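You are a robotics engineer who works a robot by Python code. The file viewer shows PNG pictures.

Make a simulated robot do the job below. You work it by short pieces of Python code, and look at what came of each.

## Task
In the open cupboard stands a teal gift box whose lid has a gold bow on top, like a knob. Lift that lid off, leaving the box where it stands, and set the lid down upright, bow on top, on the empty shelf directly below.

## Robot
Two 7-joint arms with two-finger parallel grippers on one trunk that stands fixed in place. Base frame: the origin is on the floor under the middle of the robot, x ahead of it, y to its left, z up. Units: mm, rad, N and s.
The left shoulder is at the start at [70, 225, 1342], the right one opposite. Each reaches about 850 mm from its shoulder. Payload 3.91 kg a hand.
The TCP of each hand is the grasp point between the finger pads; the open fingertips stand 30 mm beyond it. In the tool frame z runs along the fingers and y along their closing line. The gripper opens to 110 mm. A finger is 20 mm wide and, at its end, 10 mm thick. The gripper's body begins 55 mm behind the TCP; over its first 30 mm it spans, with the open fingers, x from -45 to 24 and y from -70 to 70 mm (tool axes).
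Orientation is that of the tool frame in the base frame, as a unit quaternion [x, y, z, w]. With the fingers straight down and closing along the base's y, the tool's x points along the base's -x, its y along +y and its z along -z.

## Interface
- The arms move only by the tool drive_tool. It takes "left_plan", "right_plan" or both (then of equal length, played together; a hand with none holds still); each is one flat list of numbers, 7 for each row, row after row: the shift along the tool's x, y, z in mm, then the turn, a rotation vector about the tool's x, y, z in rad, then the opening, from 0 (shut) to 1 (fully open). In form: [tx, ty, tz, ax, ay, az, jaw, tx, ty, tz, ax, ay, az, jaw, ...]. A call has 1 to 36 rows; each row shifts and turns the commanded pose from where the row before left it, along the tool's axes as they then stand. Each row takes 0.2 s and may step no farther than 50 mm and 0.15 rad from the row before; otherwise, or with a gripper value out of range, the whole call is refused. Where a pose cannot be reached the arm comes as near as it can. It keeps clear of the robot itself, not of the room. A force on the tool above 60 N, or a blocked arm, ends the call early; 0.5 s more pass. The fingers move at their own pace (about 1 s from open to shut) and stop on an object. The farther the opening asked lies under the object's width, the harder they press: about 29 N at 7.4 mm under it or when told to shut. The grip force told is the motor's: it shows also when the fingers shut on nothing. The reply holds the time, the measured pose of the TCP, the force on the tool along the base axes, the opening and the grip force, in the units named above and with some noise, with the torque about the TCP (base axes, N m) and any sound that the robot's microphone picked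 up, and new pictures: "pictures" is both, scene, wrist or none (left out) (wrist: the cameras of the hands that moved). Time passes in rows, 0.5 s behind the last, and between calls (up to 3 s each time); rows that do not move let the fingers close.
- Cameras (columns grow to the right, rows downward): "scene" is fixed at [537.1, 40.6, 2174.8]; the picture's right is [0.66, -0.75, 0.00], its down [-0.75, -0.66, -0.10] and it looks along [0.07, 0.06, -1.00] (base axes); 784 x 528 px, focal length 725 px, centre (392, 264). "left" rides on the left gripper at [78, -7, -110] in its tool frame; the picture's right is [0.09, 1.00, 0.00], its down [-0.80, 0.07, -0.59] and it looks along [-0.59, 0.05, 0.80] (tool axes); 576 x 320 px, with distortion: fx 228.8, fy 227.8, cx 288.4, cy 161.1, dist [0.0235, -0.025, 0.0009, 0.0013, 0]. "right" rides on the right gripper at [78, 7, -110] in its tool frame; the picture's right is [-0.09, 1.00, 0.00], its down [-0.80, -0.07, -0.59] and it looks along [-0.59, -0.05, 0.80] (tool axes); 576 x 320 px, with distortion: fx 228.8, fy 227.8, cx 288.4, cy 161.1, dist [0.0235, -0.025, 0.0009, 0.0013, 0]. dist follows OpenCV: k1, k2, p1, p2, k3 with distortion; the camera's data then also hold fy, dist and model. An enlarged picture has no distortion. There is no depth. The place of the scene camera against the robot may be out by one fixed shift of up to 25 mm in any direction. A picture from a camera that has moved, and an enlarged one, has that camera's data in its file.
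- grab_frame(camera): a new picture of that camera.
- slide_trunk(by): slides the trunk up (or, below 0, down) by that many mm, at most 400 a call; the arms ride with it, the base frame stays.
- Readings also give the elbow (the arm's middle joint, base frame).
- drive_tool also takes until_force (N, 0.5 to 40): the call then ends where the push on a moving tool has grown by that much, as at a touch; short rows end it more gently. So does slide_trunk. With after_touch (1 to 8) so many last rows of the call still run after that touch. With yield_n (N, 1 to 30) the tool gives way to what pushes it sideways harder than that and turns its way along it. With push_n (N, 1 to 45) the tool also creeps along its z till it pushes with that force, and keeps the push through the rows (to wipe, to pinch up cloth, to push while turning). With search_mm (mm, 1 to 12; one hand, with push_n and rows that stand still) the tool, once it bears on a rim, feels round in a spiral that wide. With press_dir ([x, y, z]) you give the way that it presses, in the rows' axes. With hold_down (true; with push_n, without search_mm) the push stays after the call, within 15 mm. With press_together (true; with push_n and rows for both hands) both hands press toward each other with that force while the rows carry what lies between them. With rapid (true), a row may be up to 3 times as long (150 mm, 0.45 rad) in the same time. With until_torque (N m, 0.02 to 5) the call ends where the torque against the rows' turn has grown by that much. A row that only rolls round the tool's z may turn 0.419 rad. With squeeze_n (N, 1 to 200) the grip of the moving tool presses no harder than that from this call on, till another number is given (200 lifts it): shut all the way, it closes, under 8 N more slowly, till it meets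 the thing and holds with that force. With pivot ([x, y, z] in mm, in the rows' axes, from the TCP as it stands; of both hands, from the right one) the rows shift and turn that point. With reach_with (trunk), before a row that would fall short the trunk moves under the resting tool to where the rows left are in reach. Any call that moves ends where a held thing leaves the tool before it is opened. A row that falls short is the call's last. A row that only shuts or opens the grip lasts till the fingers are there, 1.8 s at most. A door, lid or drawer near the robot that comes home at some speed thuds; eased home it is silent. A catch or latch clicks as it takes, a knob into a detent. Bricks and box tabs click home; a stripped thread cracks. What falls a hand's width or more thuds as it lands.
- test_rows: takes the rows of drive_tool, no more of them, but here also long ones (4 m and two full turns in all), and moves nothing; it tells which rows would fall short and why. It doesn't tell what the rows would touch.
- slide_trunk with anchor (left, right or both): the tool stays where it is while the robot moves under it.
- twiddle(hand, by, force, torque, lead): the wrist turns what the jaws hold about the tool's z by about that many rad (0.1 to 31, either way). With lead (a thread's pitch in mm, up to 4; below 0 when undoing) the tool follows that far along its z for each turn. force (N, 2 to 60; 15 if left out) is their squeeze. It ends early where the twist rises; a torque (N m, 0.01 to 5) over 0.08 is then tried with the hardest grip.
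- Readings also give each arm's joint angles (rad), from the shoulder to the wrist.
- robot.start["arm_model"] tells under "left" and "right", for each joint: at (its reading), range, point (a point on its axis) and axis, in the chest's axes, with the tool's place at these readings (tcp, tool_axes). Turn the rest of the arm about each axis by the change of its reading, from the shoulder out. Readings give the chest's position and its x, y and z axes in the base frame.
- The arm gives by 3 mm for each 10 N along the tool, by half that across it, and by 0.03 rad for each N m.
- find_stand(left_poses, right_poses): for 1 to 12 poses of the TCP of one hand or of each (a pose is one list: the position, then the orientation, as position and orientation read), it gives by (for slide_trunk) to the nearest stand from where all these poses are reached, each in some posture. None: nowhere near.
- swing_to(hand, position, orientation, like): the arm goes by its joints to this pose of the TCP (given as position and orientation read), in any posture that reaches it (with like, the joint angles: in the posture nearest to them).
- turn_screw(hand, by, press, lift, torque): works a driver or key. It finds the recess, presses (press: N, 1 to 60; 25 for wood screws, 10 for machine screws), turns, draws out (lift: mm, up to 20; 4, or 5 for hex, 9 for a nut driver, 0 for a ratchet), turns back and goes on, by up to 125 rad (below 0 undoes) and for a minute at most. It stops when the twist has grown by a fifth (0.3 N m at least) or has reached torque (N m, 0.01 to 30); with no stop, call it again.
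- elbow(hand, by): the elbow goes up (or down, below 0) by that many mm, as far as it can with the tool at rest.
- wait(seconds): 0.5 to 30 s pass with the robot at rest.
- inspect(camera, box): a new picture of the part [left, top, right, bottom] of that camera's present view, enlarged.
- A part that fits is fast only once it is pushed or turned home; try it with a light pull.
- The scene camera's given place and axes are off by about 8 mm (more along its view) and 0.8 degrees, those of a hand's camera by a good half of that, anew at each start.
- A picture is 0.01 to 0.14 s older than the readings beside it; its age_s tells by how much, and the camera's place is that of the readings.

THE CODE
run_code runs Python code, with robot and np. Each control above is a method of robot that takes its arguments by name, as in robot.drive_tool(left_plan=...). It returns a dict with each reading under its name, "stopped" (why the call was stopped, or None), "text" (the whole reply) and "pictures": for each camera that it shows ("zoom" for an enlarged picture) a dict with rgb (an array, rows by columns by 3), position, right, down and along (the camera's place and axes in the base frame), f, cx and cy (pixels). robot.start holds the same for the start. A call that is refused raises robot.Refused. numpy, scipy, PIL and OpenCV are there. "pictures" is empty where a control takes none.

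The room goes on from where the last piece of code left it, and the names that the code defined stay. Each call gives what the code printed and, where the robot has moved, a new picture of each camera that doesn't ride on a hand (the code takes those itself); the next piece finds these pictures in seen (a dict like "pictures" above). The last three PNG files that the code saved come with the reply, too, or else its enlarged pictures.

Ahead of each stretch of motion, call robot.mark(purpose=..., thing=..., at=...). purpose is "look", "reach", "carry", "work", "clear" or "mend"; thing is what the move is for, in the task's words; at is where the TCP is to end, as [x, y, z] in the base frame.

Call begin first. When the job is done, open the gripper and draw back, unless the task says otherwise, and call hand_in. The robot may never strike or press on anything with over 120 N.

Request:
begin()

```text
The code runs in /workdir/runs/start0.
t: 0.0
left_position: [483.9, 155.9, 1417.6]
left_orientation: [0.001, 1.0, 0.0, 0.001]
left_contact_force: [0.5, -0.2, -0.1]
left_wrist_torque: [0.01, 0.01, -0.03]
left_grip_width: 109.8
left_grasp_force: 0.0
left_joint angles: [2.793, 0.098, -2.548, 1.354, -1.464, 1.297, 2.224]
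left_elbow: [188.9, 243.6, 1617.8]
right_position: [483.8, -165.3, 1416.7]
right_orientation: [0.0, 1.0, 0.0, 0.003]
right_contact_force: [0.8, -0.2, 0.1]
right_wrist_torque: [-0.02, 0.01, -0.02]
right_grip_width: 110.0
right_grasp_force: 0.1
right_joint angles: [2.796, 0.124, -2.552, 1.368, -1.464, 1.278, 2.215]
right_elbow: [187.5, -252.7, 1617.5]
trunk travel left (down, up): [-837.0, 103.0]
chest position: [4.5, 0.7, 1341.6]
chest axes: [[1.0, -0.0002, -0.0038], [0.0002, 1.0, 0.0001], [0.0038, -0.0001, 1.0]]
at 0 s; pictures: scene
```

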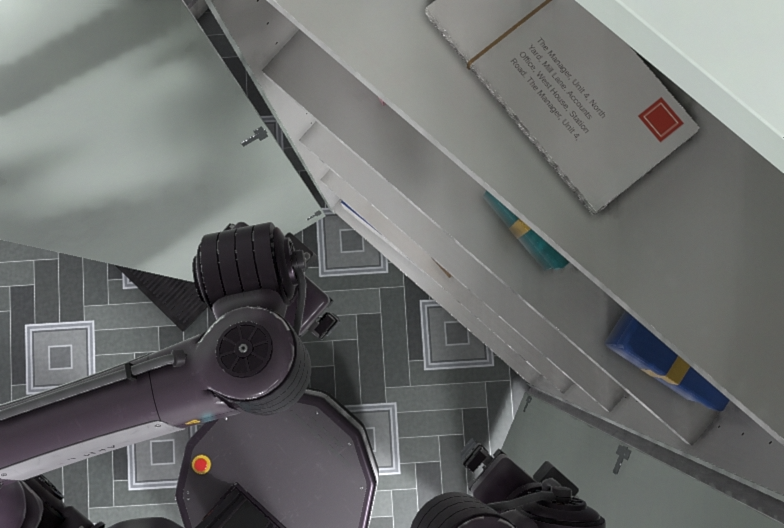

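```python
from PIL import Image
print(robot.start.keys())
print(robot.start['arm_model'])
def save(p,name,scale=1):
    im=Image.fromarray(p['rgb'])
    if scale!=1: im=im.resize((im.width*scale,im.height*scale),Image.LANCZOS)
    im.save(name)
for c in ['left','right','scene']:
    r=robot.grab_frame(camera=c)
    p=r['pictures'][c]
    print(c,{k:v for k,v in p.items() if k!='rgb'})
    save(p,c+'.png',2)
```

```text
dict_keys(['stopped', 'text', 't', 'left_position', 'left_orientation', 'left_contact_force', 'left_wrist_torque', 'left_grip_width', 'left_grasp_force', 'left_joint angles', 'left_elbow', 'right_position', 'right_orientation', 'right_contact_force', 'right_wrist_torque', 'right_grip_width', 'right_grasp_force', 'right_joint angles', 'right_elbow', 'trunk travel left (down, up)', 'chest position', 'chest axes', 'pictures', 'arm_model'])
{'left': {'at': [2.79322, 0.09739, -2.54836, 1.3542, -1.46451, 1.29765, 2.22268], 'range': [[-1.15192, 2.96706], [-0.40143, 2.56563], [-2.56563, 2.56563], [0.03491, 2.51327], [-1.46608, 1.46608], [-2.00713, 2.00713], [-3.00197, 3.00197]], 'point': [[64.9, 155.1, 0.4], [64.9, 225.1, 0.4], [95.2, 233.8, 84.7], [181.7, 243.1, 276.9], [427.8, 98.5, 289.8], [471.8, 155.8, 269.9], [472.2, 155.8, 214.9]], 'axis': [[0.0, -1.0, 0.0001], [-0.9412, 0.0, 0.3377], [-0.3361, -0.0972, -0.9368], [0.499, 0.8252, -0.2647], [-0.1567, -0.2145, -0.9641], [-0.7946, 0.6072, -0.006], [-0.0074, 0.0001, 1.0]], 'slides': [False, False, False, False, False, False, False], 'tcp': [473.2, 155.8, 79.9], 'tool_axes': [[-1.0, 0.0006, -0.0074], [0.0006, 1.0, -0.0001], [0.0074, -0.0001, -1.0]]}, 'right': {'at': [2.79672, 0.12322, -2.5508, 1.36834, -1.46416, 1.27828, 2.21535], 'range': [[-1.15192, 2.96706], [-0.40143, 2.56563], [-2.56563, 2.56563], [0.03491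, 2.51327], [-1.46608, 1.46608], [-2.00713, 2.00713], [-3.00197, 3.00197]], 'point': [[64.9, -154.9, 0.5], [64.9, -224.9, 0.5], [94.8, -236.0, 84.6], [180.6, -250.8, 276.8], [427.8, -108.1, 289.9], [471.3, -165.5, 268.7], [471.9, -165.4, 213.7]], 'axis': [[0.0, -1.0, 0.0001], [0.9424, 0.0, -0.3346], [0.3321, -0.1229, 0.9352], [-0.4907, 0.8243, 0.2826], [0.1633, -0.2315, 0.959], [0.7988, 0.6015, 0.0092], [0.0106, 0.0012, -0.9999]], 'slides': [False, False, False, False, False, False, False], 'tcp': [473.3, -165.2, 78.7], 'tool_axes': [[-0.9999, -0.0009, -0.0106], [-0.0009, 1.0, 0.0012], [0.0106, 0.0012, -0.9999]]}}
left {'position': array([ 406.4,  148.2, 1526.6]), 'right': array([-8.880e-02,  9.961e-01,  4.000e-04]), 'down': array([0.8009, 0.0713, 0.5945]), 'along': array([ 0.5922,  0.0531, -0.8041]), 'f': 228.8, 'cx': 288.4, 'cy': 161.1, 'fy': 227.8, 'dist': array([ 0.0235, -0.025 ,  0.0009,  0.0013,  0.    ]), 'model': 'radial', 'age_s': 0.037}
right {'position': array([ 405.8, -160. , 1526.9]), 'right': array([0.0878, 0.9962, 0.0012]), 'down': array([ 0.7988, -0.0711,  0.5973]), 'along': array([ 0.595 , -0.0515, -0.802 ]), 'f': 228.8, 'cx': 288.4, 'cy': 161.1, 'fy': 227.8, 'dist': array([ 0.0235, -0.025 ,  0.0009,  0.0013,  0.    ]), 'model': 'radial', 'age_s': 0.023}
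scene {'position': array([ 537.1,   40.6, 2174.8]), 'right': array([ 0.6594, -0.7518,  0.    ]), 'down': array([-0.7481, -0.6562, -0.0984]), 'along': array([ 0.074 ,  0.0649, -0.9951]), 'f': 725.3, 'cx': 392.0, 'cy': 264.0, 'age_s': 0.024}
at 0 s; pictures: left.png, right.png, scene.png
```

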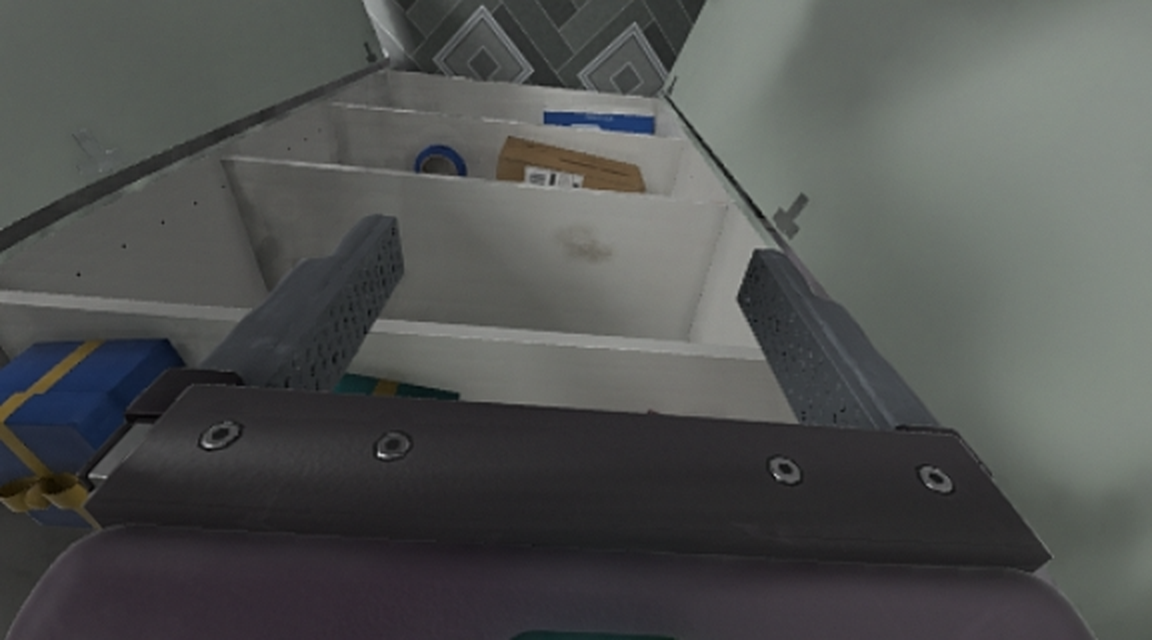

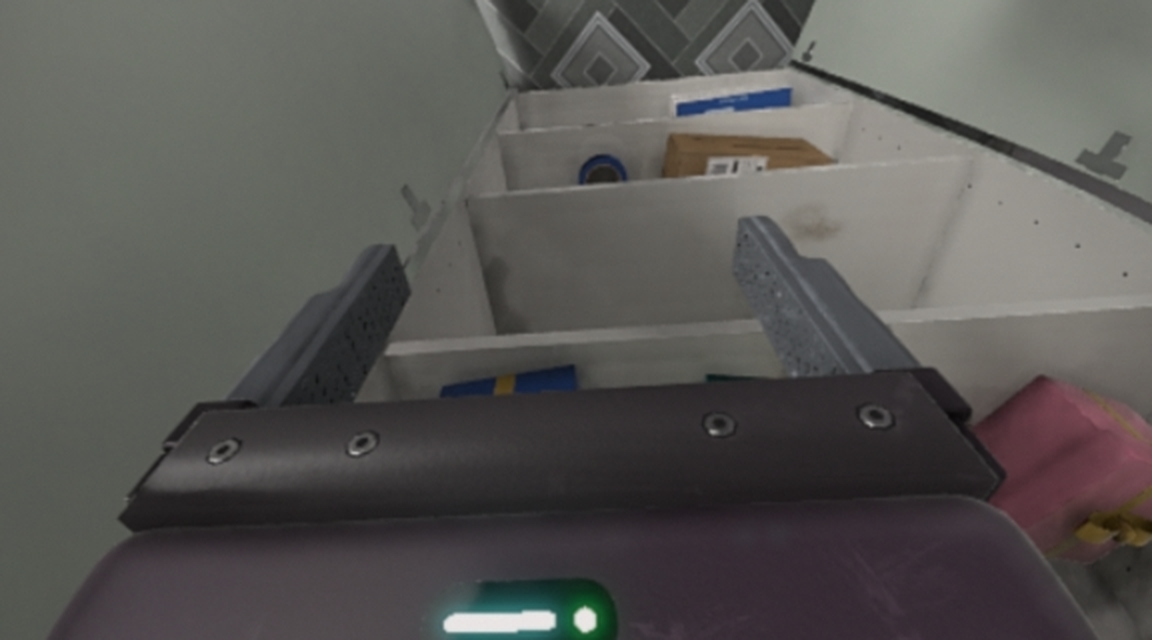

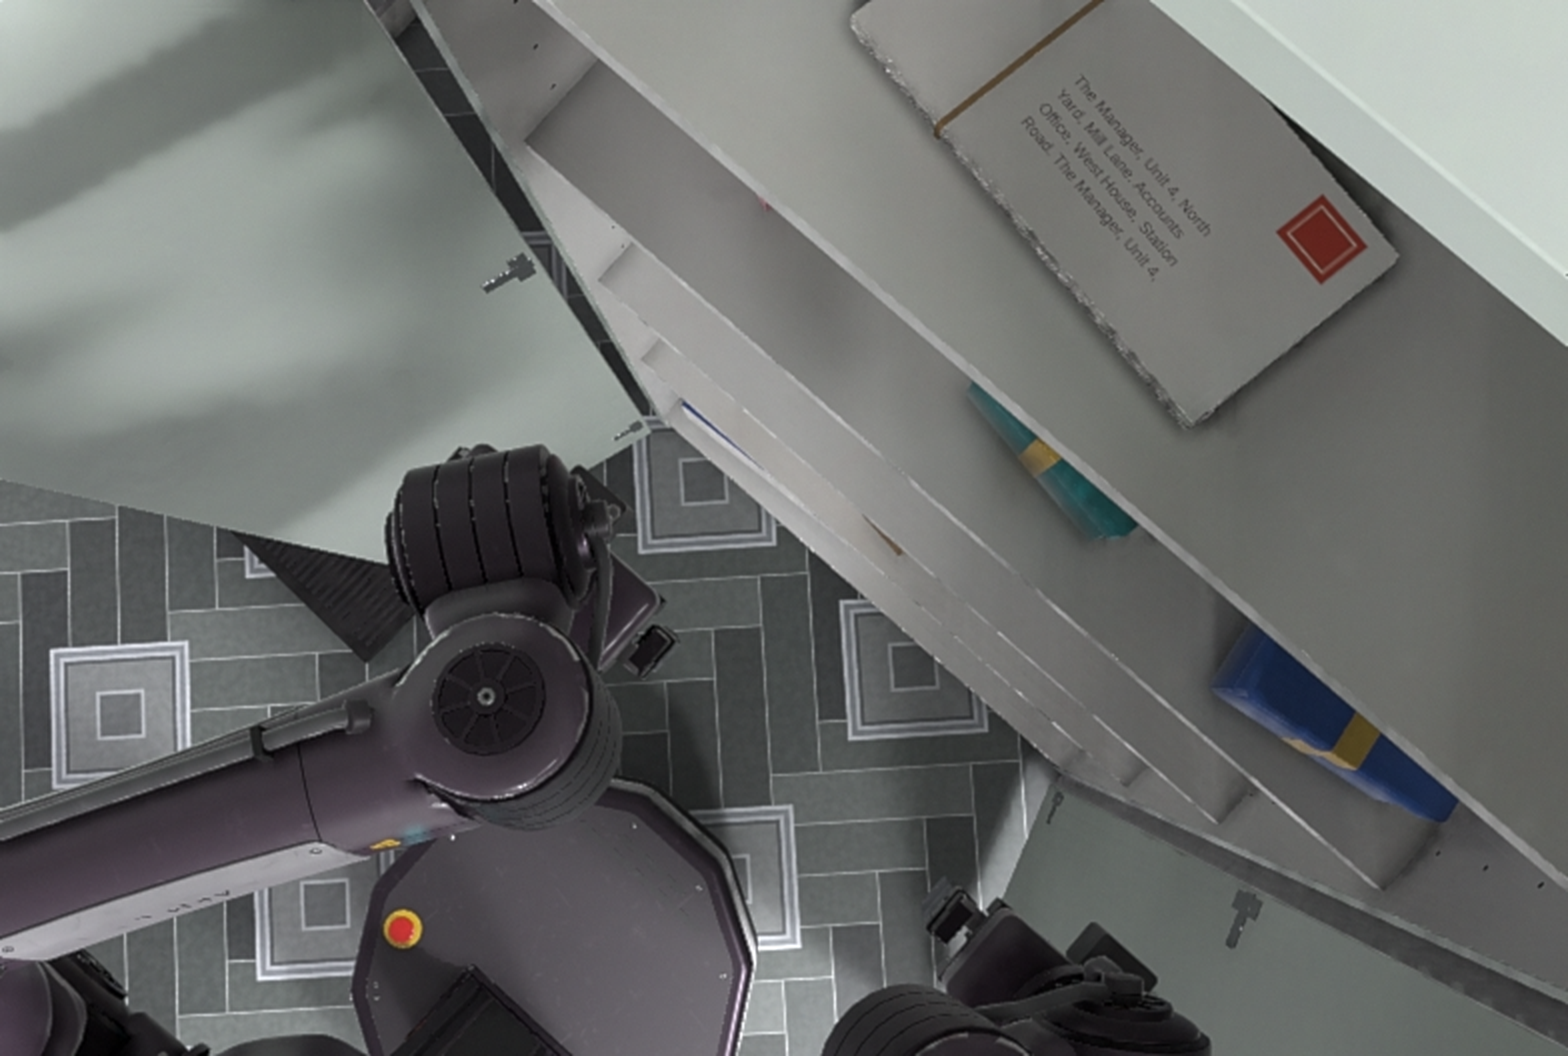

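```python
import cv2
from scipy.spatial.transform import Rotation as Rot
np.set_printoptions(precision=3,suppress=True)
P0={c:robot.grab_frame(camera=c)['pictures'][c] for c in ['left','right','scene']}
def ray(p,u,v):
    if 'dist' in p and p['dist'] is not None:
        K=np.array([[p['f'],0,p['cx']],[0,p.get('fy',p['f']),p['cy']],[0,0,1.]])
        x,y=cv2.undistortPointsIter(np.array([[[u,v]]],float),K,np.array(p['dist'],float),None,None,(3,100,1e-9))[0,0]
    else:
        x,y=(u-p['cx'])/p['f'],(v-p['cy'])/p.get('fy',p['f'])
    d=np.array(p['along'])+x*np.array(p['right'])+y*np.array(p['down'])
    return np.array(p['position'],float),d/np.linalg.norm(d)
def proj(p,X):
    d=np.atleast_2d(np.array(X,float))-p['position']
    z=d@p['along'];x=d@p['right']/z;y=d@p['down']/z
    if 'dist' in p and p['dist'] is not None:
        k1,k2,p1,p2,k3=p['dist'];r2=x*x+y*y;g=1+k1*r2+k2*r2**2+k3*r2**3
        x,y=x*g+2*p1*x*y+p2*(r2+2*x*x),y*g+p1*(r2+2*y*y)+2*p2*x*y
    return np.c_[p['cx']+p['f']*x,p['cy']+p.get('fy',p['f'])*y]
def tri(*rs):
    A=np.zeros((3,3));b=np.zeros(3)
    for o,d in rs:
        M=np.eye(3)-np.outer(d,d);A+=M;b+=M@o
    X=np.linalg.solve(A,b)
    return X,[round(float(np.linalg.norm(np.cross(X-o,d))),1) for o,d in rs]
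def hit(r,ax,val):
    o,d=r;return o+d*(val-o[ax])/d[ax]
S,L,R=P0['scene'],P0['left'],P0['right']
h=lambda p,u,v:ray(p,u/2,v/2)
print('box shelf right corner',tri(h(S,1383,888),h(R,385,354)))
print('empty shelf right',tri(h(S,1217,822),h(R,468,202),h(L,222,159)))
print('empty shelf left',tri(h(S,600,279),h(R,972,157),h(L,728,206)))
print('parcel shelf right',tri(h(S,1127,786),h(R,499,134),h(L,331,105)))
print('parcel shelf left',tri(h(S,642,360),h(R,853,104),h(L,683,141)))
z=robot.inspect(camera='scene',box=[460,160,640,290]);save(z['pictures']['zoom'],'z1.png')
z=robot.inspect(camera='left',box=[0,140,160,290]);save(z['pictures']['zoom'],'z2.png')
z=robot.inspect(camera='right',box=[440,150,576,300]);save(z['pictures']['zoom'],'z3.png')
```

```text
box shelf right corner (array([ 692.748, -370.7  , 1171.74 ]), [9.3, 9.3])
empty shelf right (array([ 679.676, -360.381,  816.257]), [19.4, 4.3, 16.4])
empty shelf left (array([690.083, 431.548, 790.579]), [15.8, 12.4, 6.9])
parcel shelf right (array([ 684.281, -368.567,  407.123]), [23.5, 11.0, 17.2])
parcel shelf left (array([691.842, 431.031, 399.415]), [18.9, 13.5, 11.2])
at 0 s; pictures: z1.png, z2.png, z3.png
```

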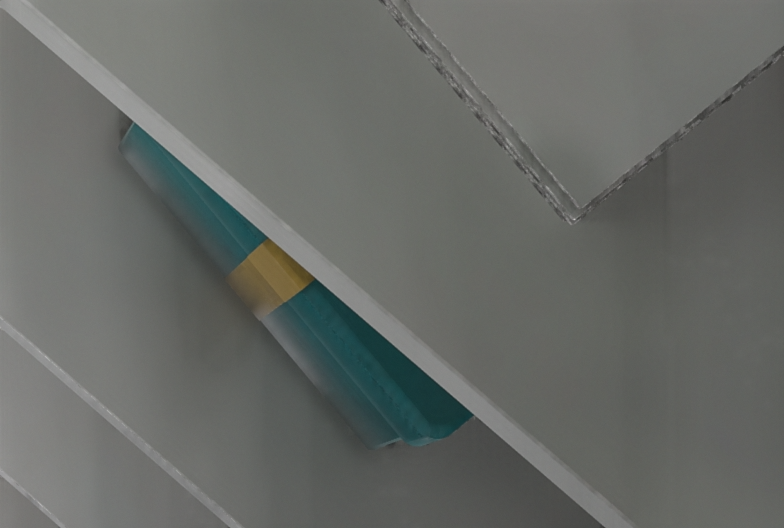

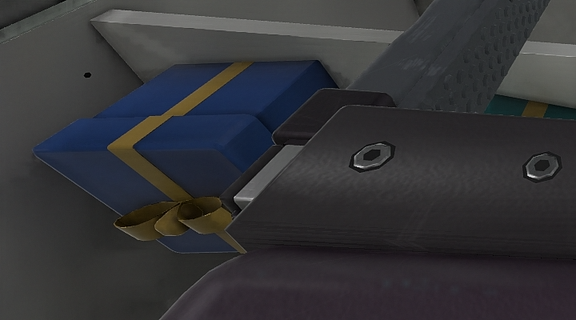

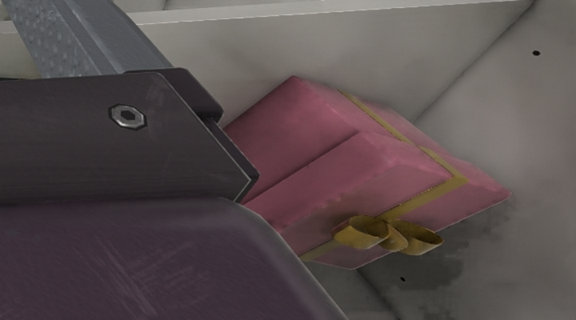

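```python
print('empty shelf right',tri(h(R,468,202),h(L,222,159)))
print('empty shelf left',tri(h(R,972,157),h(L,728,206)))
print('parcel shelf right',tri(h(R,499,134),h(L,331,105)))
print('parcel shelf left',tri(h(R,853,104),h(L,683,141)))
print('teal near right bottom',tri(h(R,706,376),h(L,343,375)))
for z in [1160,1175,1190]:
    print(z,'L',hit(h(L,343,375),2,z),hit(h(L,459,393),2,z),hit(h(L,389,381),2,z),'S',hit(h(S,1090,540),2,z),hit(h(S,968,397),2,z))
    print('   edge', hit(h(L,400,334),2,z),hit(h(L,740,357),2,z),hit(h(R,400,354),2,z),hit(h(R,740,335),2,z))
for x in [680,690,700]:
    print('above edge',hit(h(S,548,0),0,x),hit(h(S,1568,878),0,x),' under',hit(h(S,530,0),0,x),hit(h(S,1568,892),0,x), 'box shelf',hit(h(S,527,143),0,x),hit(h(S,1383,886),0,x))
z=robot.inspect(camera='left',box=[150,140,260,210]);save(z['pictures']['zoom'],'z1.png',2);ZL=z['pictures']['zoom']
z=robot.inspect(camera='right',box=[320,140,430,210]);save(z['pictures']['zoom'],'z2.png',2);ZR=z['pictures']['zoom']
z=robot.inspect(camera='left',box=[0,220,60,270]);save(z['pictures']['zoom'],'z3.png',2);ZB=z['pictures']['zoom']
```

```text
empty shelf right (array([ 659.963, -350.593,  846.521]), [3.4, 3.4])
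empty shelf left (array([670.461, 415.409, 822.589]), [0.8, 0.8])
parcel shelf right (array([ 658.896, -353.381,  467.522]), [0.3, 0.3])
parcel shelf left (array([668.019, 410.143, 458.19 ]), [0.4, 0.4])
teal near right bottom (array([ 740.521,  -57.027, 1186.81 ]), [2.0, 2.0])
1160 L [ 769.992  -74.129 1160.   ] [ 787.022   49.345 1160.   ] [ 774.858  -25.92  1160.   ] S [ 747.934  -60.398 1160.   ] [ 768.828   70.233 1160.   ]
   edge [ 707.058   -4.835 1160.   ] [ 706.679  347.389 1160.   ] [ 703.13  -372.496 1160.   ] [ 708.913  -19.59  1160.   ]
1175 L [ 755.115  -65.032 1175.   ] [ 771.448   53.39  1175.   ] [ 759.782  -18.796 1175.   ] S [ 744.817  -58.905 1175.   ] [ 765.402   69.795 1175.   ]
   edge [ 694.756    1.427 1175.   ] [ 694.393  339.239 1175.   ] [ 690.974 -363.809 1175.   ] [ 696.521  -25.33  1175.   ]
1190 L [ 740.238  -55.935 1190.   ] [ 755.875   57.435 1190.   ] [ 744.706  -11.671 1190.   ] S [ 741.701  -57.412 1190.   ] [ 761.977   69.357 1190.   ]
   edge [ 682.454    7.688 1190.   ] [ 682.106  331.089 1190.   ] [ 678.819 -355.121 1190.   ] [ 684.129  -31.071 1190.   ]
above edge [ 680.     295.323 1601.285] [ 680.    -245.192 1592.155]  under [ 680.     310.127 1580.957] [ 680.    -257.425 1574.26 ] box shelf [ 680.     382.194 1285.628] [ 680.    -319.6   1273.716]
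above edge [ 690.     313.148 1561.151] [ 690.    -265.191 1551.382]  under [ 690.     328.988 1539.4  ] [ 690.    -278.28  1532.235] box shelf [ 690.     406.098 1223.405] [ 690.    -344.806 1210.659]
above edge [ 700.     330.973 1521.017] [ 700.    -285.191 1510.609]  under [ 700.     347.849 1497.843] [ 700.    -299.136 1490.21 ] box shelf [ 700.     430.003 1161.181] [ 700.    -370.013 1147.602]
at 0 s; pictures: z1.png, z2.png, z3.png
```

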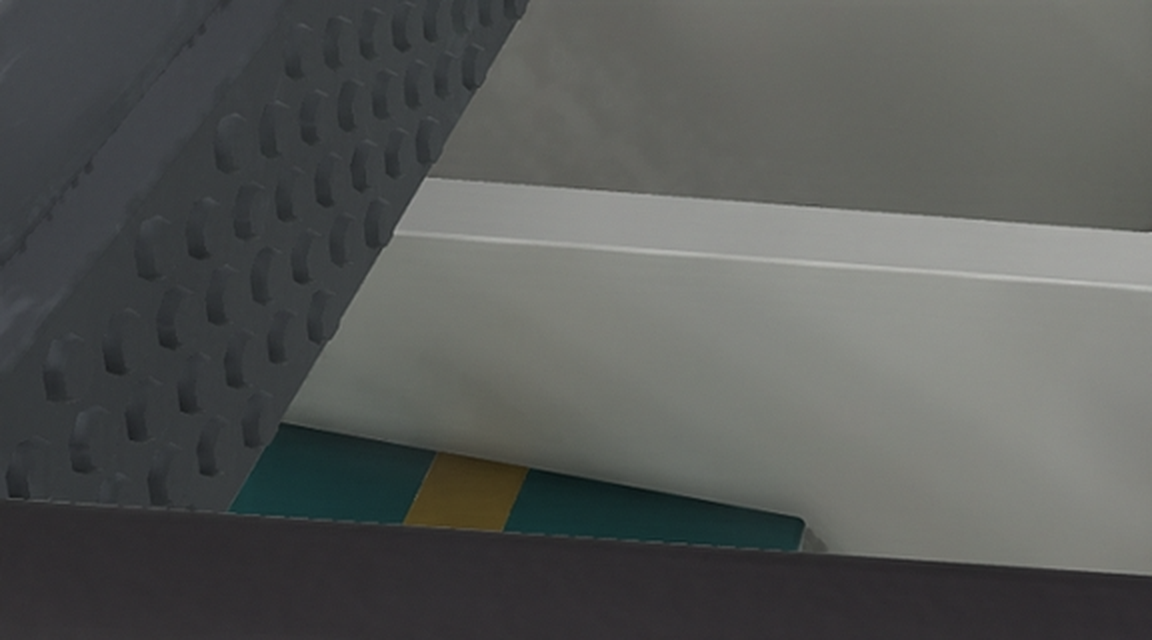

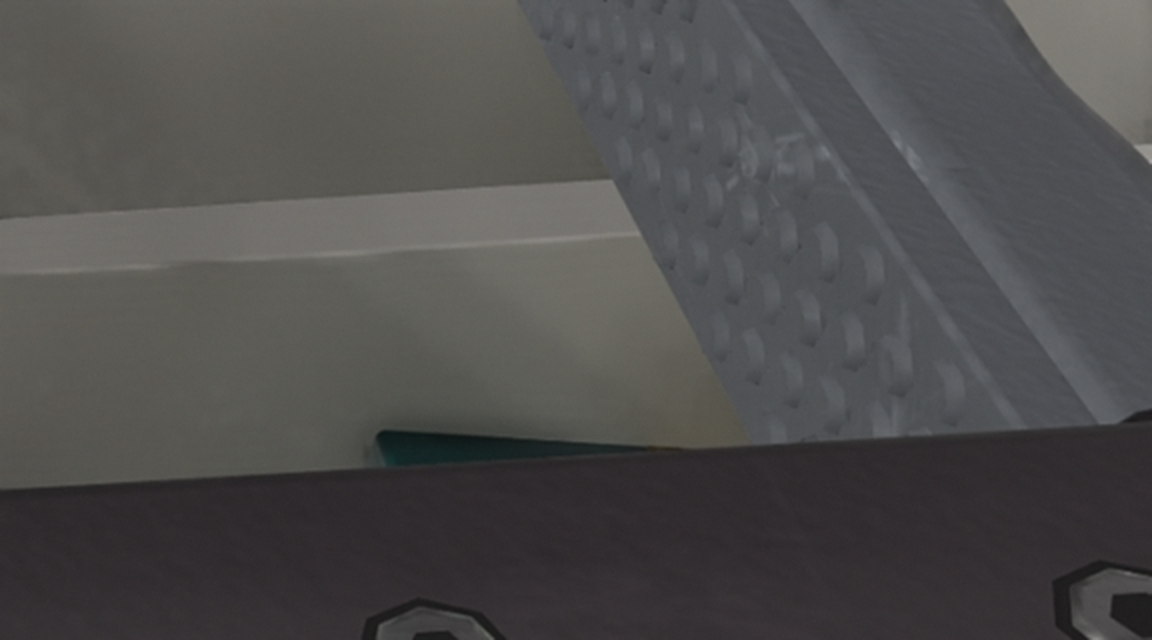

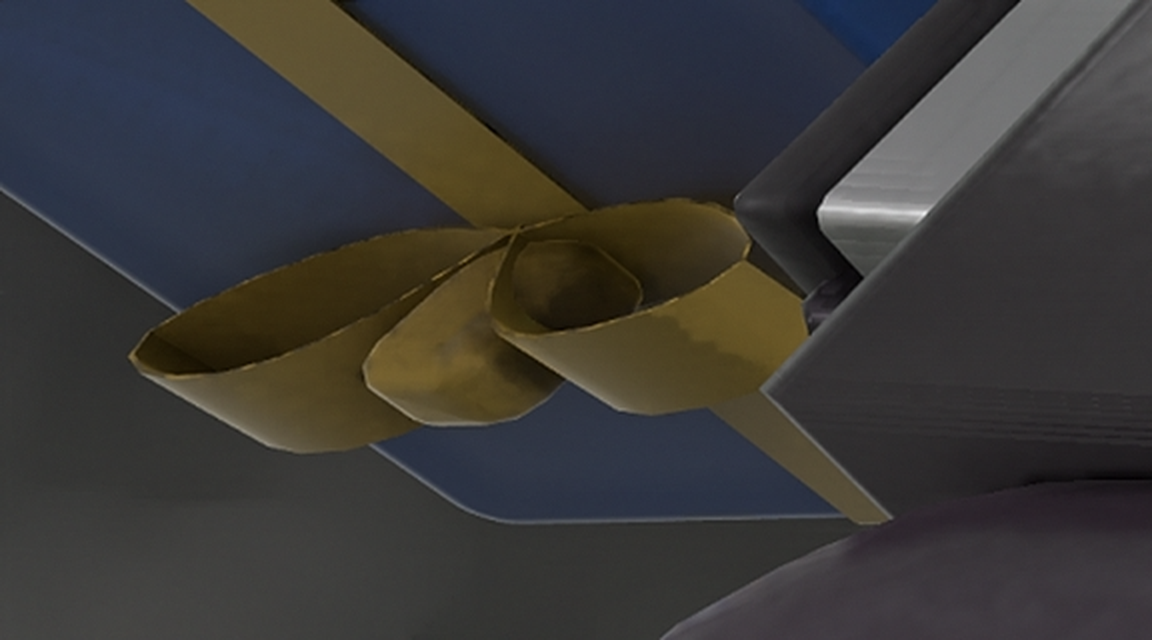

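```python
print('left door bottom',hit(h(S,650,428),2,70),hit(h(S,590,467),2,70),'free edge',[hit(h(S,385,562),2,z) for z in (70,400)],hit(h(S,0,480),2,1200))
print('right door bottom',hit(h(S,1052,782),2,70),hit(h(S,1005,897),2,70))
def Rtool(pitch,yaw,camtop):
    p,y=np.radians(pitch),np.radians(yaw)
    z=np.array([np.cos(p)*np.cos(y),np.cos(p)*np.sin(y),-np.sin(p)])
    yy=np.array([-np.sin(y),np.cos(y),0.])*(-1 if camtop else 1)
    return Rot.from_matrix(np.c_[np.cross(yy,z),yy,z])
from scipy.spatial.transform import Slerp
def rows_from(p0,R0,poses):
    out=[];p,Rr=np.array(p0,float),R0
    for (q,Q,j) in poses:
        out+=list(Rr.inv().apply(np.array(q)-p))+list((Rr.inv()*Q).as_rotvec())+[j]
        p,Rr=np.array(q,float),Q
    return [float(v) for v in out]
def seg(p0,R0,p1,R1,n,j0,j1=None,ease=True):
    j1=j0 if j1 is None else j1
    rv=(R0.inv()*R1).as_rotvec();out=[]
    for i in range(1,n+1):
        s=i/n
        if ease:s=s*s*(3-2*s)
        out.append((np.array(p0)+(np.array(p1)-np.array(p0))*s,R0*Rot.from_rotvec(rv*s),j0+(j1-j0)*s))
    return out
st=robot.start
for hand in ['left','right']:
    p0=np.array(st[hand+'_position']);R0=Rot.from_quat(st[hand+'_orientation'])
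    for top in [False,True]:
        for pitch in [25,35,45]:
            Q=Rtool(pitch,-9,top);g=np.array([785,0,1315.]);pre=g-Q.apply([0,0,150])
            r=robot.test_rows(**{hand+'_plan':rows_from(p0,R0,[(pre,Q,1),(g,Q,1),(g+[0,0,50],Q,1),(g+[-210,20,50],Q,1)])})
            print(hand,top,pitch,r['text'][:500])
```

```text
left door bottom [674.804 423.058  70.   ] [573.786 450.613  70.   ] free edge [array([273.51 , 581.481,  70.   ]), array([314.837, 496.68 , 400.   ])] [ 283.898  525.065 1200.   ]
right door bottom [ 671.898 -352.147   70.   ] [ 504.418 -406.22    70.   ]
left False 25 every row is in reach
left False 35 every row is in reach
left False 45 every row is in reach
left True 25 left hand would fall short: row 1, 2, 3, 4 (row 1: joint 5, 7 at its end (1 is at the shoulder); short by 167.0 mm and 2.304 rad; another posture of the arm reaches the last pose; with reach_with the robot looks for a place from which the rows are in reach)
left True 35 left hand would fall short: row 1, 2, 3, 4 (row 1: joint 5, 7 at its end (1 is at the shoulder); short by 172.0 mm and 2.304 rad; another posture of the arm reaches the last pose; with reach_with the robot looks for a place from which the rows are in reach)
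left True 45 left hand would fall short: row 1, 2, 3, 4 (row 1: joint 5, 7 at its end (1 is at the shoulder); short by 181.0 mm and 2.269 rad; another posture of the arm reaches the last pose; with reach_with the robot looks for a place from which the rows are in reach)
right False 25 right hand would fall short: row 1, 4 (row 1: the arm would meet the other arm; short by 4.0 mm and 0.017 rad; another posture of the arm reaches the last pose; with reach_with the robot looks for a place from which the rows are in reach)
right False 35 right hand would fall short: row 1, 3 (row 1: the arm would meet the other arm; short by 48.0 mm and 0.175 rad; another posture of the arm reaches the last pose; with reach_with the robot looks for a place from which the rows are in reach)
right False 45 right hand would fall short: row 1, 2, 3, 4 (row 1: the arm would meet the other arm; short by 68.0 mm and 0.209 rad; another posture of the arm reaches the last pose; with reach_with the robot looks for a place from which the rows are in reach)
right True 25 right hand would fall short: row 1, 2, 3, 4 (row 1: joint 3, 5 at its end (1 is at the shoulder); short by 249.0 mm and 2.967 rad; another posture of the arm reaches the last pose; with reach_with the robot looks for a place from which the rows are in reach)
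right True 35 right hand would fall short: row 1, 2, 3, 4 (row 1: joint 3, 5 at its end (1 is at the shoulder); short by 254.0 mm and 2.967 rad; another posture of the arm reaches the last pose; with reach_with the robot looks for a place from which the rows are in reach)
right True 45 right hand would fall short: row 1, 2, 3, 4 (row 1: joint 3, 5 at its end (1 is at the shoulder); short by 264.0 mm and 2.95 rad; another posture of the arm reaches the last pose; with reach_with the robot looks for a place from which the rows are in reach)
at 0 s; pictures: scene
```

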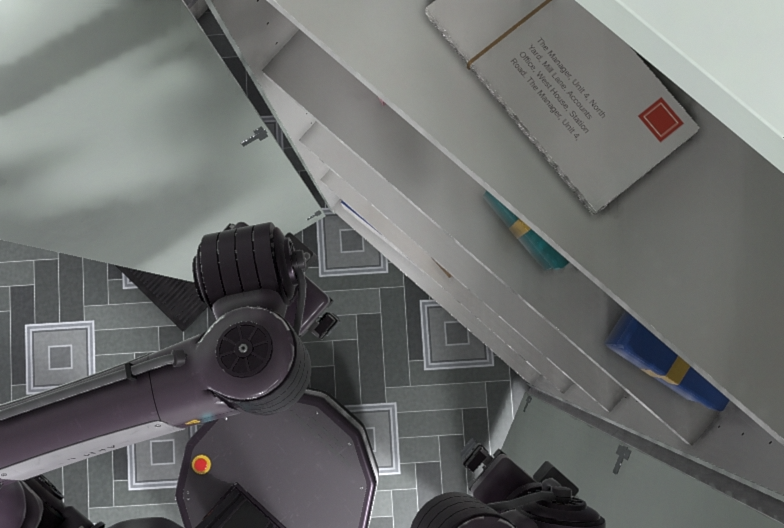

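```python
AM=robot.start['arm_model']['left']
def fk(q,chest):
    Rm=np.eye(3);t=np.zeros(3);pts=[];axs=[]
    for i in range(7):
        a=np.array(AM['axis'][i]);a/=np.linalg.norm(a);p=np.array(AM['point'][i])
        pts.append(Rm@p+t+chest);axs.append(Rm@a)
        Ri=Rot.from_rotvec(a*(q[i]-AM['at'][i])).as_matrix()
        t=t+Rm@(p-Ri@p);Rm=Rm@Ri
    return Rm@np.array(AM['tcp'])+t+chest,Rot.from_matrix(Rm@np.array(AM['tool_axes']).T),np.array(pts),np.array(axs)
lo,hi=np.array(AM['range']).T
def ik(q,p,Q,chest):
    q=np.array(q,float)
    for _ in range(60):
        x,Rr,pts,axs=fk(q,chest)
        e=np.r_[(p-x)/300,(Q*Rr.inv()).as_rotvec()]
        if np.linalg.norm(e)<1e-4:break
        J=np.vstack([np.cross(axs,x-pts).T/300,axs.T])
        q=np.clip(q+J.T@np.linalg.solve(J@J.T+1e-3*np.eye(6),e),lo,hi)
    return q,np.linalg.norm(e)
chest=np.array(st['chest position'])
p0=np.array(st['left_position']);R0=Rot.from_quat(st['left_orientation'])
Q=Rtool(33,-9,False)
q=np.array(st['left_joint angles']);p,Rr=p0,R0
for w in [[590,40,1400],[700,13,1350],[785,0,1315],[785,0,1360],[580,35,1360],[580,35,1300],[770,5,1280]]:
    for (a,b,_) in seg(p,Rr,w,Q,20,1):q,e=ik(q,a,b,chest)
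    p,Rr=np.array(w),Q
    pts=fk(q,chest)[2];print(w,q,round(e,4),'elbow',pts[3].round(),'j5',pts[4].round(),'j6',pts[5].round())
plan=rows_from(p0,R0,seg(p0,R0,[590,45,1400],Q,12,1))
print(np.array(plan).reshape(-1,7))
print(robot.test_rows(left_plan=plan)['text'])
```

```text
[590, 40, 1400] [ 2.636  0.346 -2.156  1.802 -0.88  -0.028  2.9  ] 0.0 elbow [ 218.  312. 1589.] j5 [ 372.   75. 1546.] j6 [ 433.   65. 1503.]
[700, 13, 1350] [ 2.362  0.139 -2.251  1.391 -0.719 -0.037  2.77 ] 0.0 elbow [ 288.  252. 1547.] j5 [ 482.   49. 1496.] j6 [ 543.   38. 1453.]
[785, 0, 1315] [ 2.119 -0.047 -2.331  0.925 -0.614  0.081  2.652] 0.0 elbow [ 331.  197. 1487.] j5 [ 562.   32. 1455.] j6 [ 628.   25. 1418.]
[785, 0, 1360] [ 2.167 -0.07  -2.323  0.851 -0.654  0.175  2.628] 0.0 elbow [ 323.  190. 1499.] j5 [ 559.   29. 1494.] j6 [ 628.   25. 1463.]
[580, 35, 1360] [ 2.595  0.339 -2.167  1.889 -0.869 -0.126  2.965] 0.0 elbow [ 228.  310. 1583.] j5 [ 366.   71. 1512.] j6 [ 423.   60. 1463.]
[580, 35, 1300] [ 2.492  0.325 -2.203  1.948 -0.835 -0.279  3.002] 0.0001 elbow [ 253.  306. 1566.] j5 [ 374.   71. 1460.] j6 [ 423.   60. 1403.]
[770, 5, 1280] [ 2.111  0.012 -2.321  1.071 -0.596 -0.033  2.678] 0.0001 elbow [ 333.  215. 1486.] j5 [ 552.   41. 1426.] j6 [ 613.   30. 1383.]
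[[ -2.091  -2.178   0.35    0.002  -0.019   0.003   1.   ]
 [ -5.778  -6.003   1.091   0.004  -0.054   0.008   1.   ]
 [ -8.696  -8.994   2.155   0.006  -0.081   0.012   1.   ]
 [-10.773 -11.127   3.656   0.008  -0.102   0.015   1.   ]
 [-11.917 -12.412   5.482   0.009  -0.116   0.017   1.   ]
 [-12.078 -12.885   7.357   0.01   -0.123   0.018   1.   ]
 [-11.303 -12.601   8.916   0.01   -0.123   0.018   1.   ]
 [ -9.758 -11.628   9.783   0.009  -0.116   0.017   1.   ]
 [ -7.707 -10.028   9.658   0.008  -0.102   0.015   1.   ]
 [ -5.444  -7.851   8.36    0.006  -0.081   0.012   1.   ]
 [ -3.201  -5.121   5.844   0.004  -0.054   0.008   1.   ]
 [ -1.056  -1.835   2.181   0.002  -0.019   0.003   1.   ]]
every row is in reach
at 0 s; pictures: scene
```

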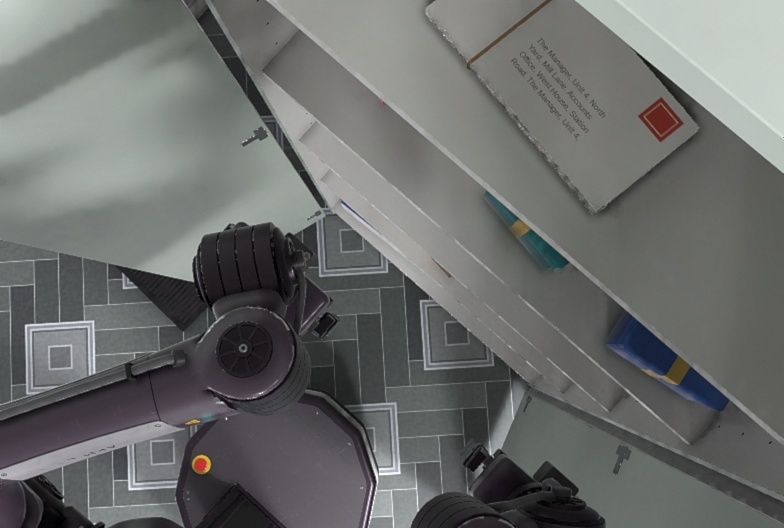

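```python
W1=np.array([600,40,1400.])
robot.mark(purpose='reach',thing='gold bow on the teal gift box lid',at=list(W1))
r=robot.drive_tool(left_plan=rows_from(p0,R0,seg(p0,R0,W1,Q,12,1)),pictures='wrist')
print(r['text'])
cp,cR=W1.copy(),Q
A1=robot.grab_frame(camera='left')['pictures']['left']
save(A1,'a1.png',2)
```

```text
t: 3.5
left_position: [598.3, 39.9, 1401.6]
left_orientation: [0.069, 0.877, -0.039, 0.474]
left_contact_force: [0.0, 0.0, -0.1]
left_wrist_torque: [0.0, 0.0, -0.03]
left_grip_width: 109.8
left_grasp_force: 0.1
left_joint angles: [2.508, 0.415, -1.988, 1.772, -1.019, -0.101, 2.808]
left_elbow: [243.0, 331.0, 1565.4]
right_position: [484.2, -165.2, 1416.4]
right_orientation: [0.0, 1.0, 0.0, 0.002]
right_contact_force: [0.2, -0.2, 0.5]
right_wrist_torque: [-0.03, 0.03, 0.04]
right_grip_width: 110.0
right_grasp_force: 0.1
right_joint angles: [2.796, 0.122, -2.552, 1.367, -1.464, 1.279, 2.213]
right_elbow: [187.5, -252.7, 1617.5]
left joints allow a turn about the tool's z of: [6.109, -0.349]
trunk travel left (down, up): [-837.0, 103.0]
chest position: [4.7, 0.8, 1341.6]
chest axes: [[1.0, 0.0, -0.0039], [0.0, 1.0, 0.0], [0.0039, 0.0, 1.0]]
at 4 s; pictures: scene, a1.png
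```

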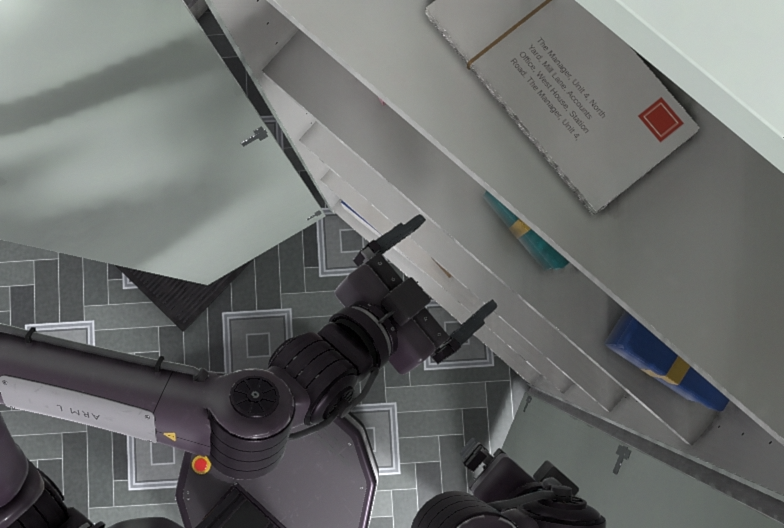

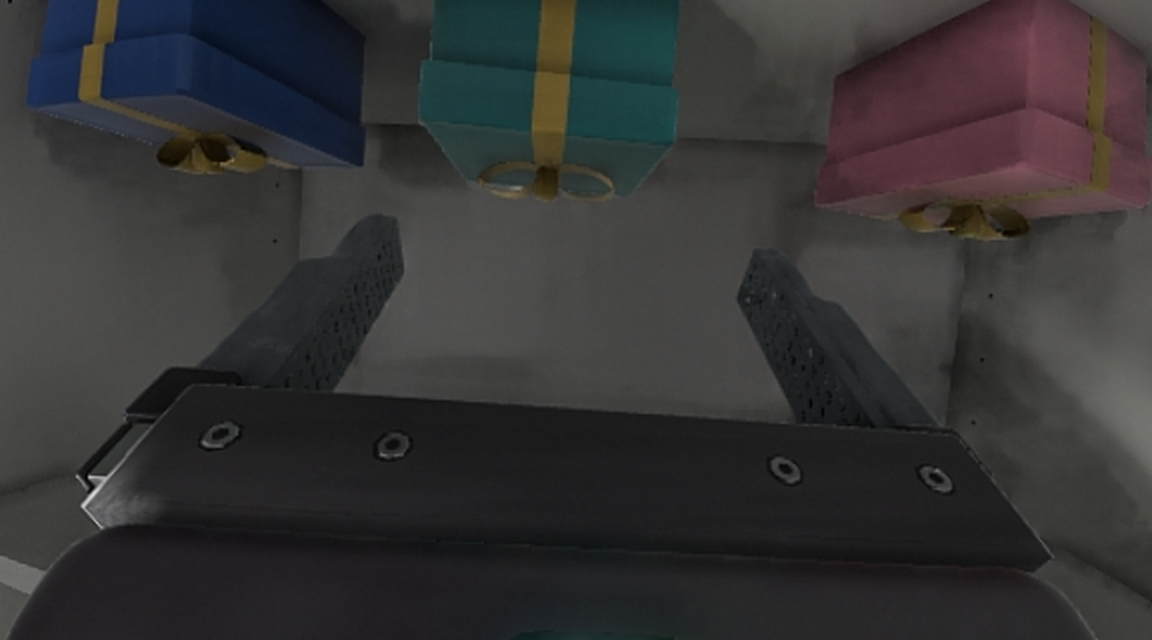

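```python
Z1=robot.inspect(camera='left',box=[190,10,360,106])['pictures']['zoom'];save(Z1,'z1.png',2)
Z1b=robot.inspect(camera='left',box=[228,64,318,114])['pictures']['zoom'];save(Z1b,'z2.png',2)
Z1c=robot.inspect(camera='left',box=[0,0,190,106])['pictures']['zoom'];save(Z1c,'z3.png',2)
print({k:v for k,v in Z1.items() if k!='rgb'})
print('blue bow',tri(h(A1,208,158),h(L,42,495)))
print('pink bow',tri(h(A1,965,222),h(R,1122,530)))
print('blue lid ribbon front top',tri(h(A1,90,99),h(L,4,421)))
```

```text
{'position': array([ 463.3,   55. , 1394.2]), 'right': array([ 0.109,  0.991, -0.075]), 'down': array([-0.049,  0.08 ,  0.996]), 'along': array([ 0.993, -0.105,  0.057]), 'f': 759.4, 'cx': 332.6, 'cy': 503.0, 'age_s': 0.05}
blue bow (array([ 792.181, -278.472, 1307.958]), [0.6, 0.6])
pink bow (array([ 843.246,  302.008, 1315.805]), [0.7, 0.7])
blue lid ribbon front top (array([ 709.187, -275.821, 1296.043]), [2.5, 2.5])
at 4 s; pictures: z1.png, z2.png, z3.png
```

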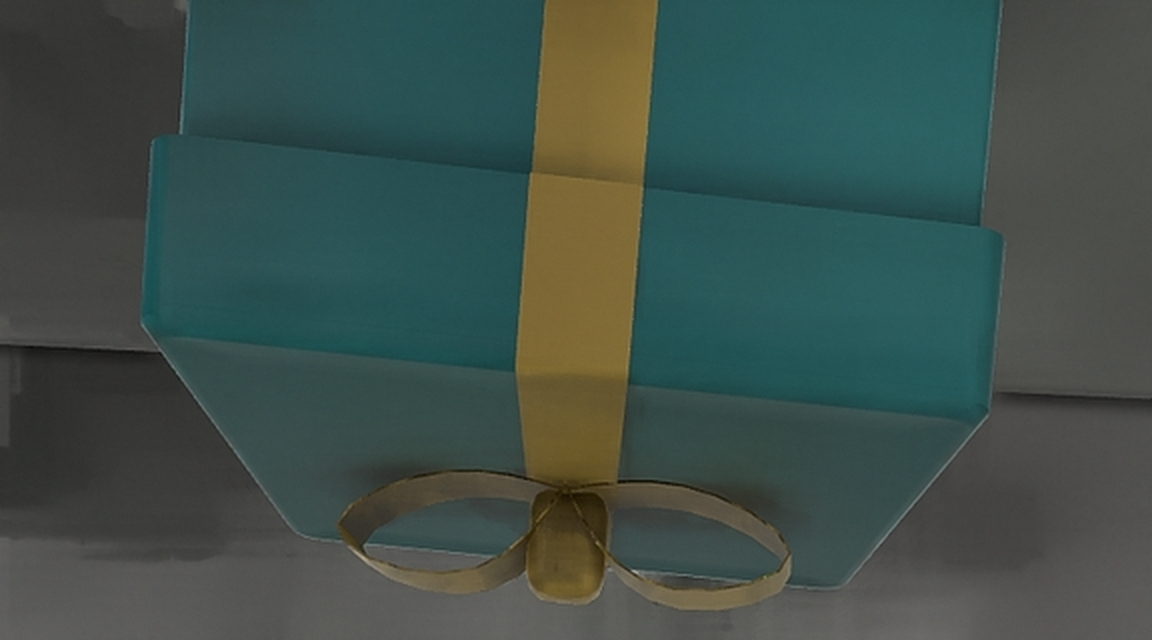

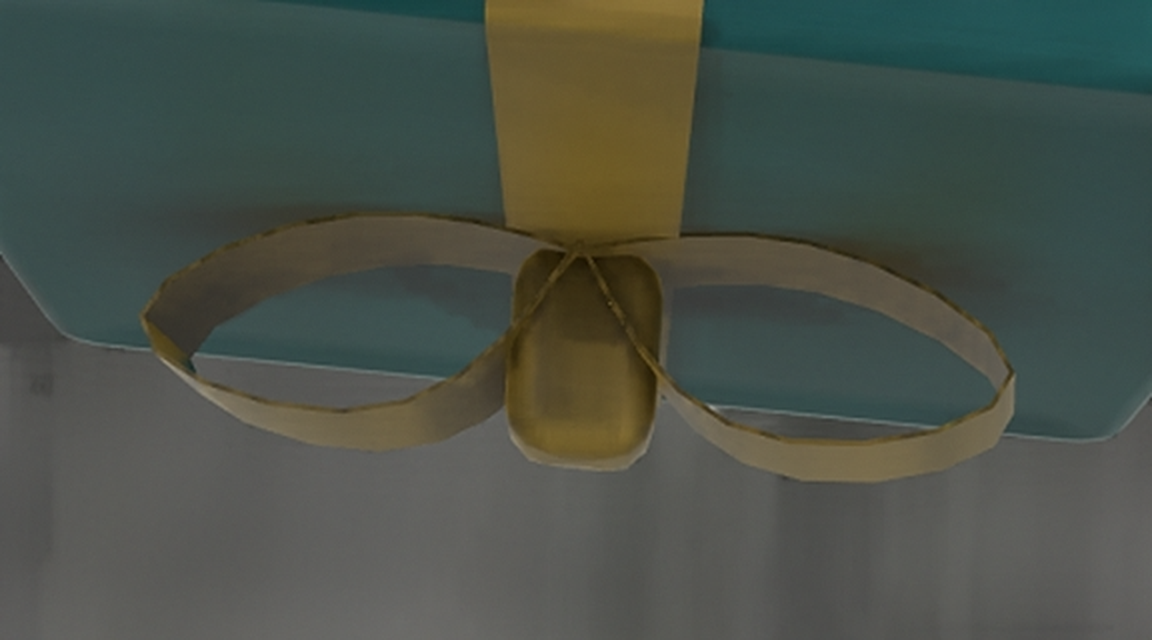

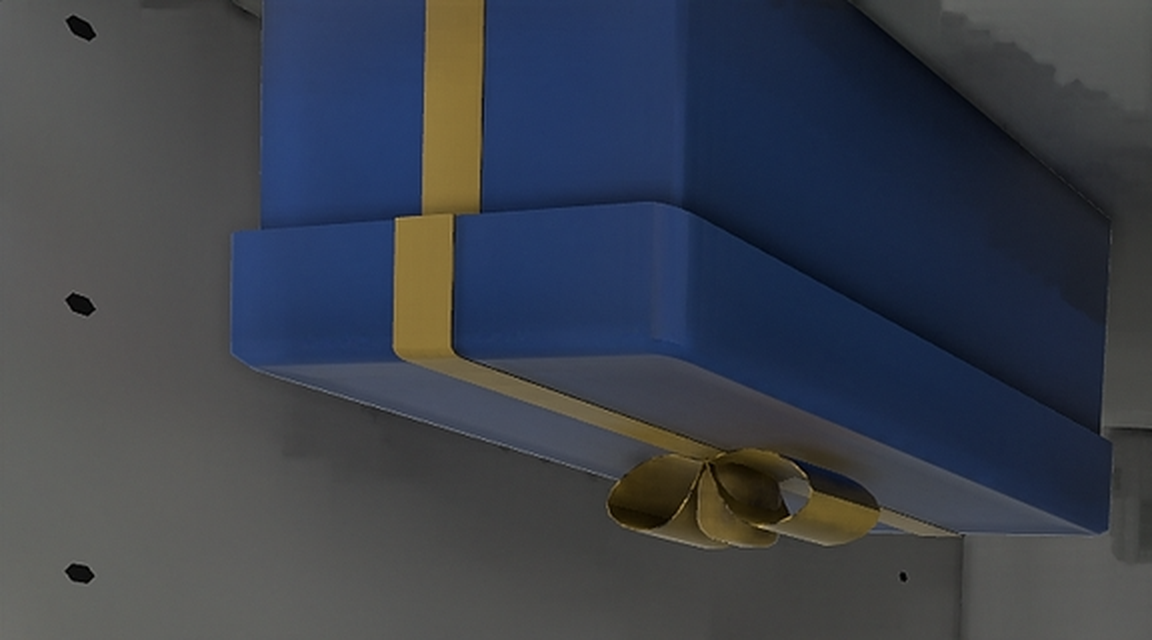

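```python
for z in [1290,1298,1306]:
    c=[hit(h(Z1,*uv),2,z) for uv in [(143,334),(989,419),(297,537),(846,590)]]
    c=np.array(c);print(z,c.round(1).tolist(),'centre',c.mean(0),'w',np.linalg.norm(c[0]-c[1]),np.linalg.norm(c[2]-c[3]),'l',np.linalg.norm(c[0]-c[2]))
    d=(c[2]+c[3]-c[0]-c[1]);e=(c[1]+c[3]-c[0]-c[2]);print('  yaw',np.degrees(np.arctan2(d[1],d[0])),np.degrees(np.arctan2(-e[0],e[1])))
    print('  ribbon',hit(h(Z1,572,380),2,z))
for z in [1195,1205,1215]:
    print(z,'base L corner',hit(h(ZL,805,518),2,z),'ribbon',hit(h(ZL,483,460),2,z),'R corner',hit(h(ZR,378,430),2,z),'edge L',hit(h(ZL,600,249),2,z),'edge R',hit(h(ZR,500,241),2,z))
    print('    back',hit(h(Z1,60,346),2,z),hit(h(Z1,1100,397),2,z))
print('pink lid corner low',tri(h(A1,1027,108),h(R,1070,445)))
```

```text
1290 [[747.8, -85.1, 1290.0], [777.0, 77.9, 1290.0], [903.6, -110.8, 1290.0], [936.1, 51.0, 1290.0]] centre [ 841.148  -16.749 1290.   ] w 165.61281434790575 165.09512301375526 l 157.85101948351428
  yaw -9.502130740357428 -10.760216567239745
  ribbon [ 763.951   -4.326 1290.   ]
1298 [[726.0, -74.3, 1298.0], [752.9, 76.2, 1298.0], [869.8, -98.1, 1298.0], [899.8, 51.3, 1298.0]] centre [ 812.138  -11.24  1298.   ] w 152.89781900449648 152.4198736460965 l 145.73193929284133
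  yaw -9.50213074035744 -10.760216567239723
  ribbon [ 740.868    0.229 1298.   ]
1306 [[704.2, -63.6, 1306.0], [728.9, 74.4, 1306.0], [836.0, -85.4, 1306.0], [863.5, 51.6, 1306.0]] centre [ 783.129   -5.731 1306.   ] w 140.18282366108727 139.74462427843775 l 133.61285910216864
  yaw -9.502130740357424 -10.760216567239702
  ribbon [ 717.785    4.783 1306.   ]
1195 base L corner [ 751.125   60.332 1195.   ] ribbon [ 739.372   -8.585 1195.   ] R corner [ 727.252  -60.126 1195.   ] edge L [ 677.81    23.837 1195.   ] edge R [ 676.876  -39.72  1195.   ]
    back [1022.424 -252.895 1195.   ] [1034.99   135.502 1195.   ]
1205 base L corner [ 740.729   62.982 1205.   ] ribbon [ 729.331   -3.857 1205.   ] R corner [ 717.566  -63.135 1205.   ] edge L [ 669.625   27.588 1205.   ] edge R [ 668.708  -43.344 1205.   ]
    back [ 994.356 -237.438 1205.   ] [1006.291  131.461 1205.   ]
1215 base L corner [ 730.333   65.632 1215.   ] ribbon [ 719.289    0.871 1215.   ] R corner [ 707.881  -66.144 1215.   ] edge L [ 661.441   31.338 1215.   ] edge R [ 660.541  -46.968 1215.   ]
    back [ 966.287 -221.982 1215.   ] [ 977.591  127.419 1215.   ]
pink lid corner low (array([ 845.884,  335.021, 1221.887]), [7.6, 7.6])
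at 4 s; pictures: none, as the robot has not moved
```

```python
Q2=Rtool(30,-10,False)
W2=np.array([712,7,1352.])
plan=rows_from(cp,cR,seg(cp,cR,W2,Q2,8,1))
print(robot.test_rows(left_plan=plan)['text'])
robot.mark(purpose='reach',thing='gold bow on the teal gift box lid',at=list(W2))
r=robot.drive_tool(left_plan=plan)
print(r['text'])
cp,cR=W2.copy(),Q2
A2=robot.grab_frame(camera='left')['pictures']['left'];save(A2,'a2.png',2)
Z2=robot.inspect(camera='left',box=[150,20,410,165])['pictures']['zoom'];save(Z2,'z1.png',2)
B2=robot.grab_frame(camera='right')['pictures']['right'];save(B2,'b2.png',2)
```

```text
every row is in reach
t: 5.6
left_position: [712.4, 6.5, 1353.5]
left_orientation: [0.074, 0.864, -0.043, 0.496]
left_contact_force: [-0.6, -0.9, 0.5]
left_wrist_torque: [0.03, -0.02, 0.01]
left_grip_width: 109.8
left_grasp_force: 0.1
left_joint angles: [2.234, 0.225, -2.039, 1.368, -0.824, -0.194, 2.606]
left_elbow: [310.8, 276.5, 1516.3]
right_position: [484.0, -165.6, 1416.5]
right_orientation: [-0.001, 1.0, 0.0, 0.002]
right_contact_force: [-0.4, -0.3, -0.1]
right_wrist_torque: [-0.03, 0.03, 0.01]
right_grip_width: 110.0
right_grasp_force: 0.0
right_joint angles: [2.798, 0.126, -2.548, 1.372, -1.466, 1.276, 2.217]
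right_elbow: [185.4, -253.6, 1620.9]
left joints allow a turn about the tool's z of: [5.934, -3.491]
trunk travel left (down, up): [-837.0, 103.0]
chest position: [6.0, 0.1, 1342.4]
chest axes: [[1.0, 0.0, -0.0044], [0.0, 1.0, 0.0003], [0.0044, -0.0003, 1.0]]
at 6 s; pictures: scene, a2.png, z1.png, b2.png
```

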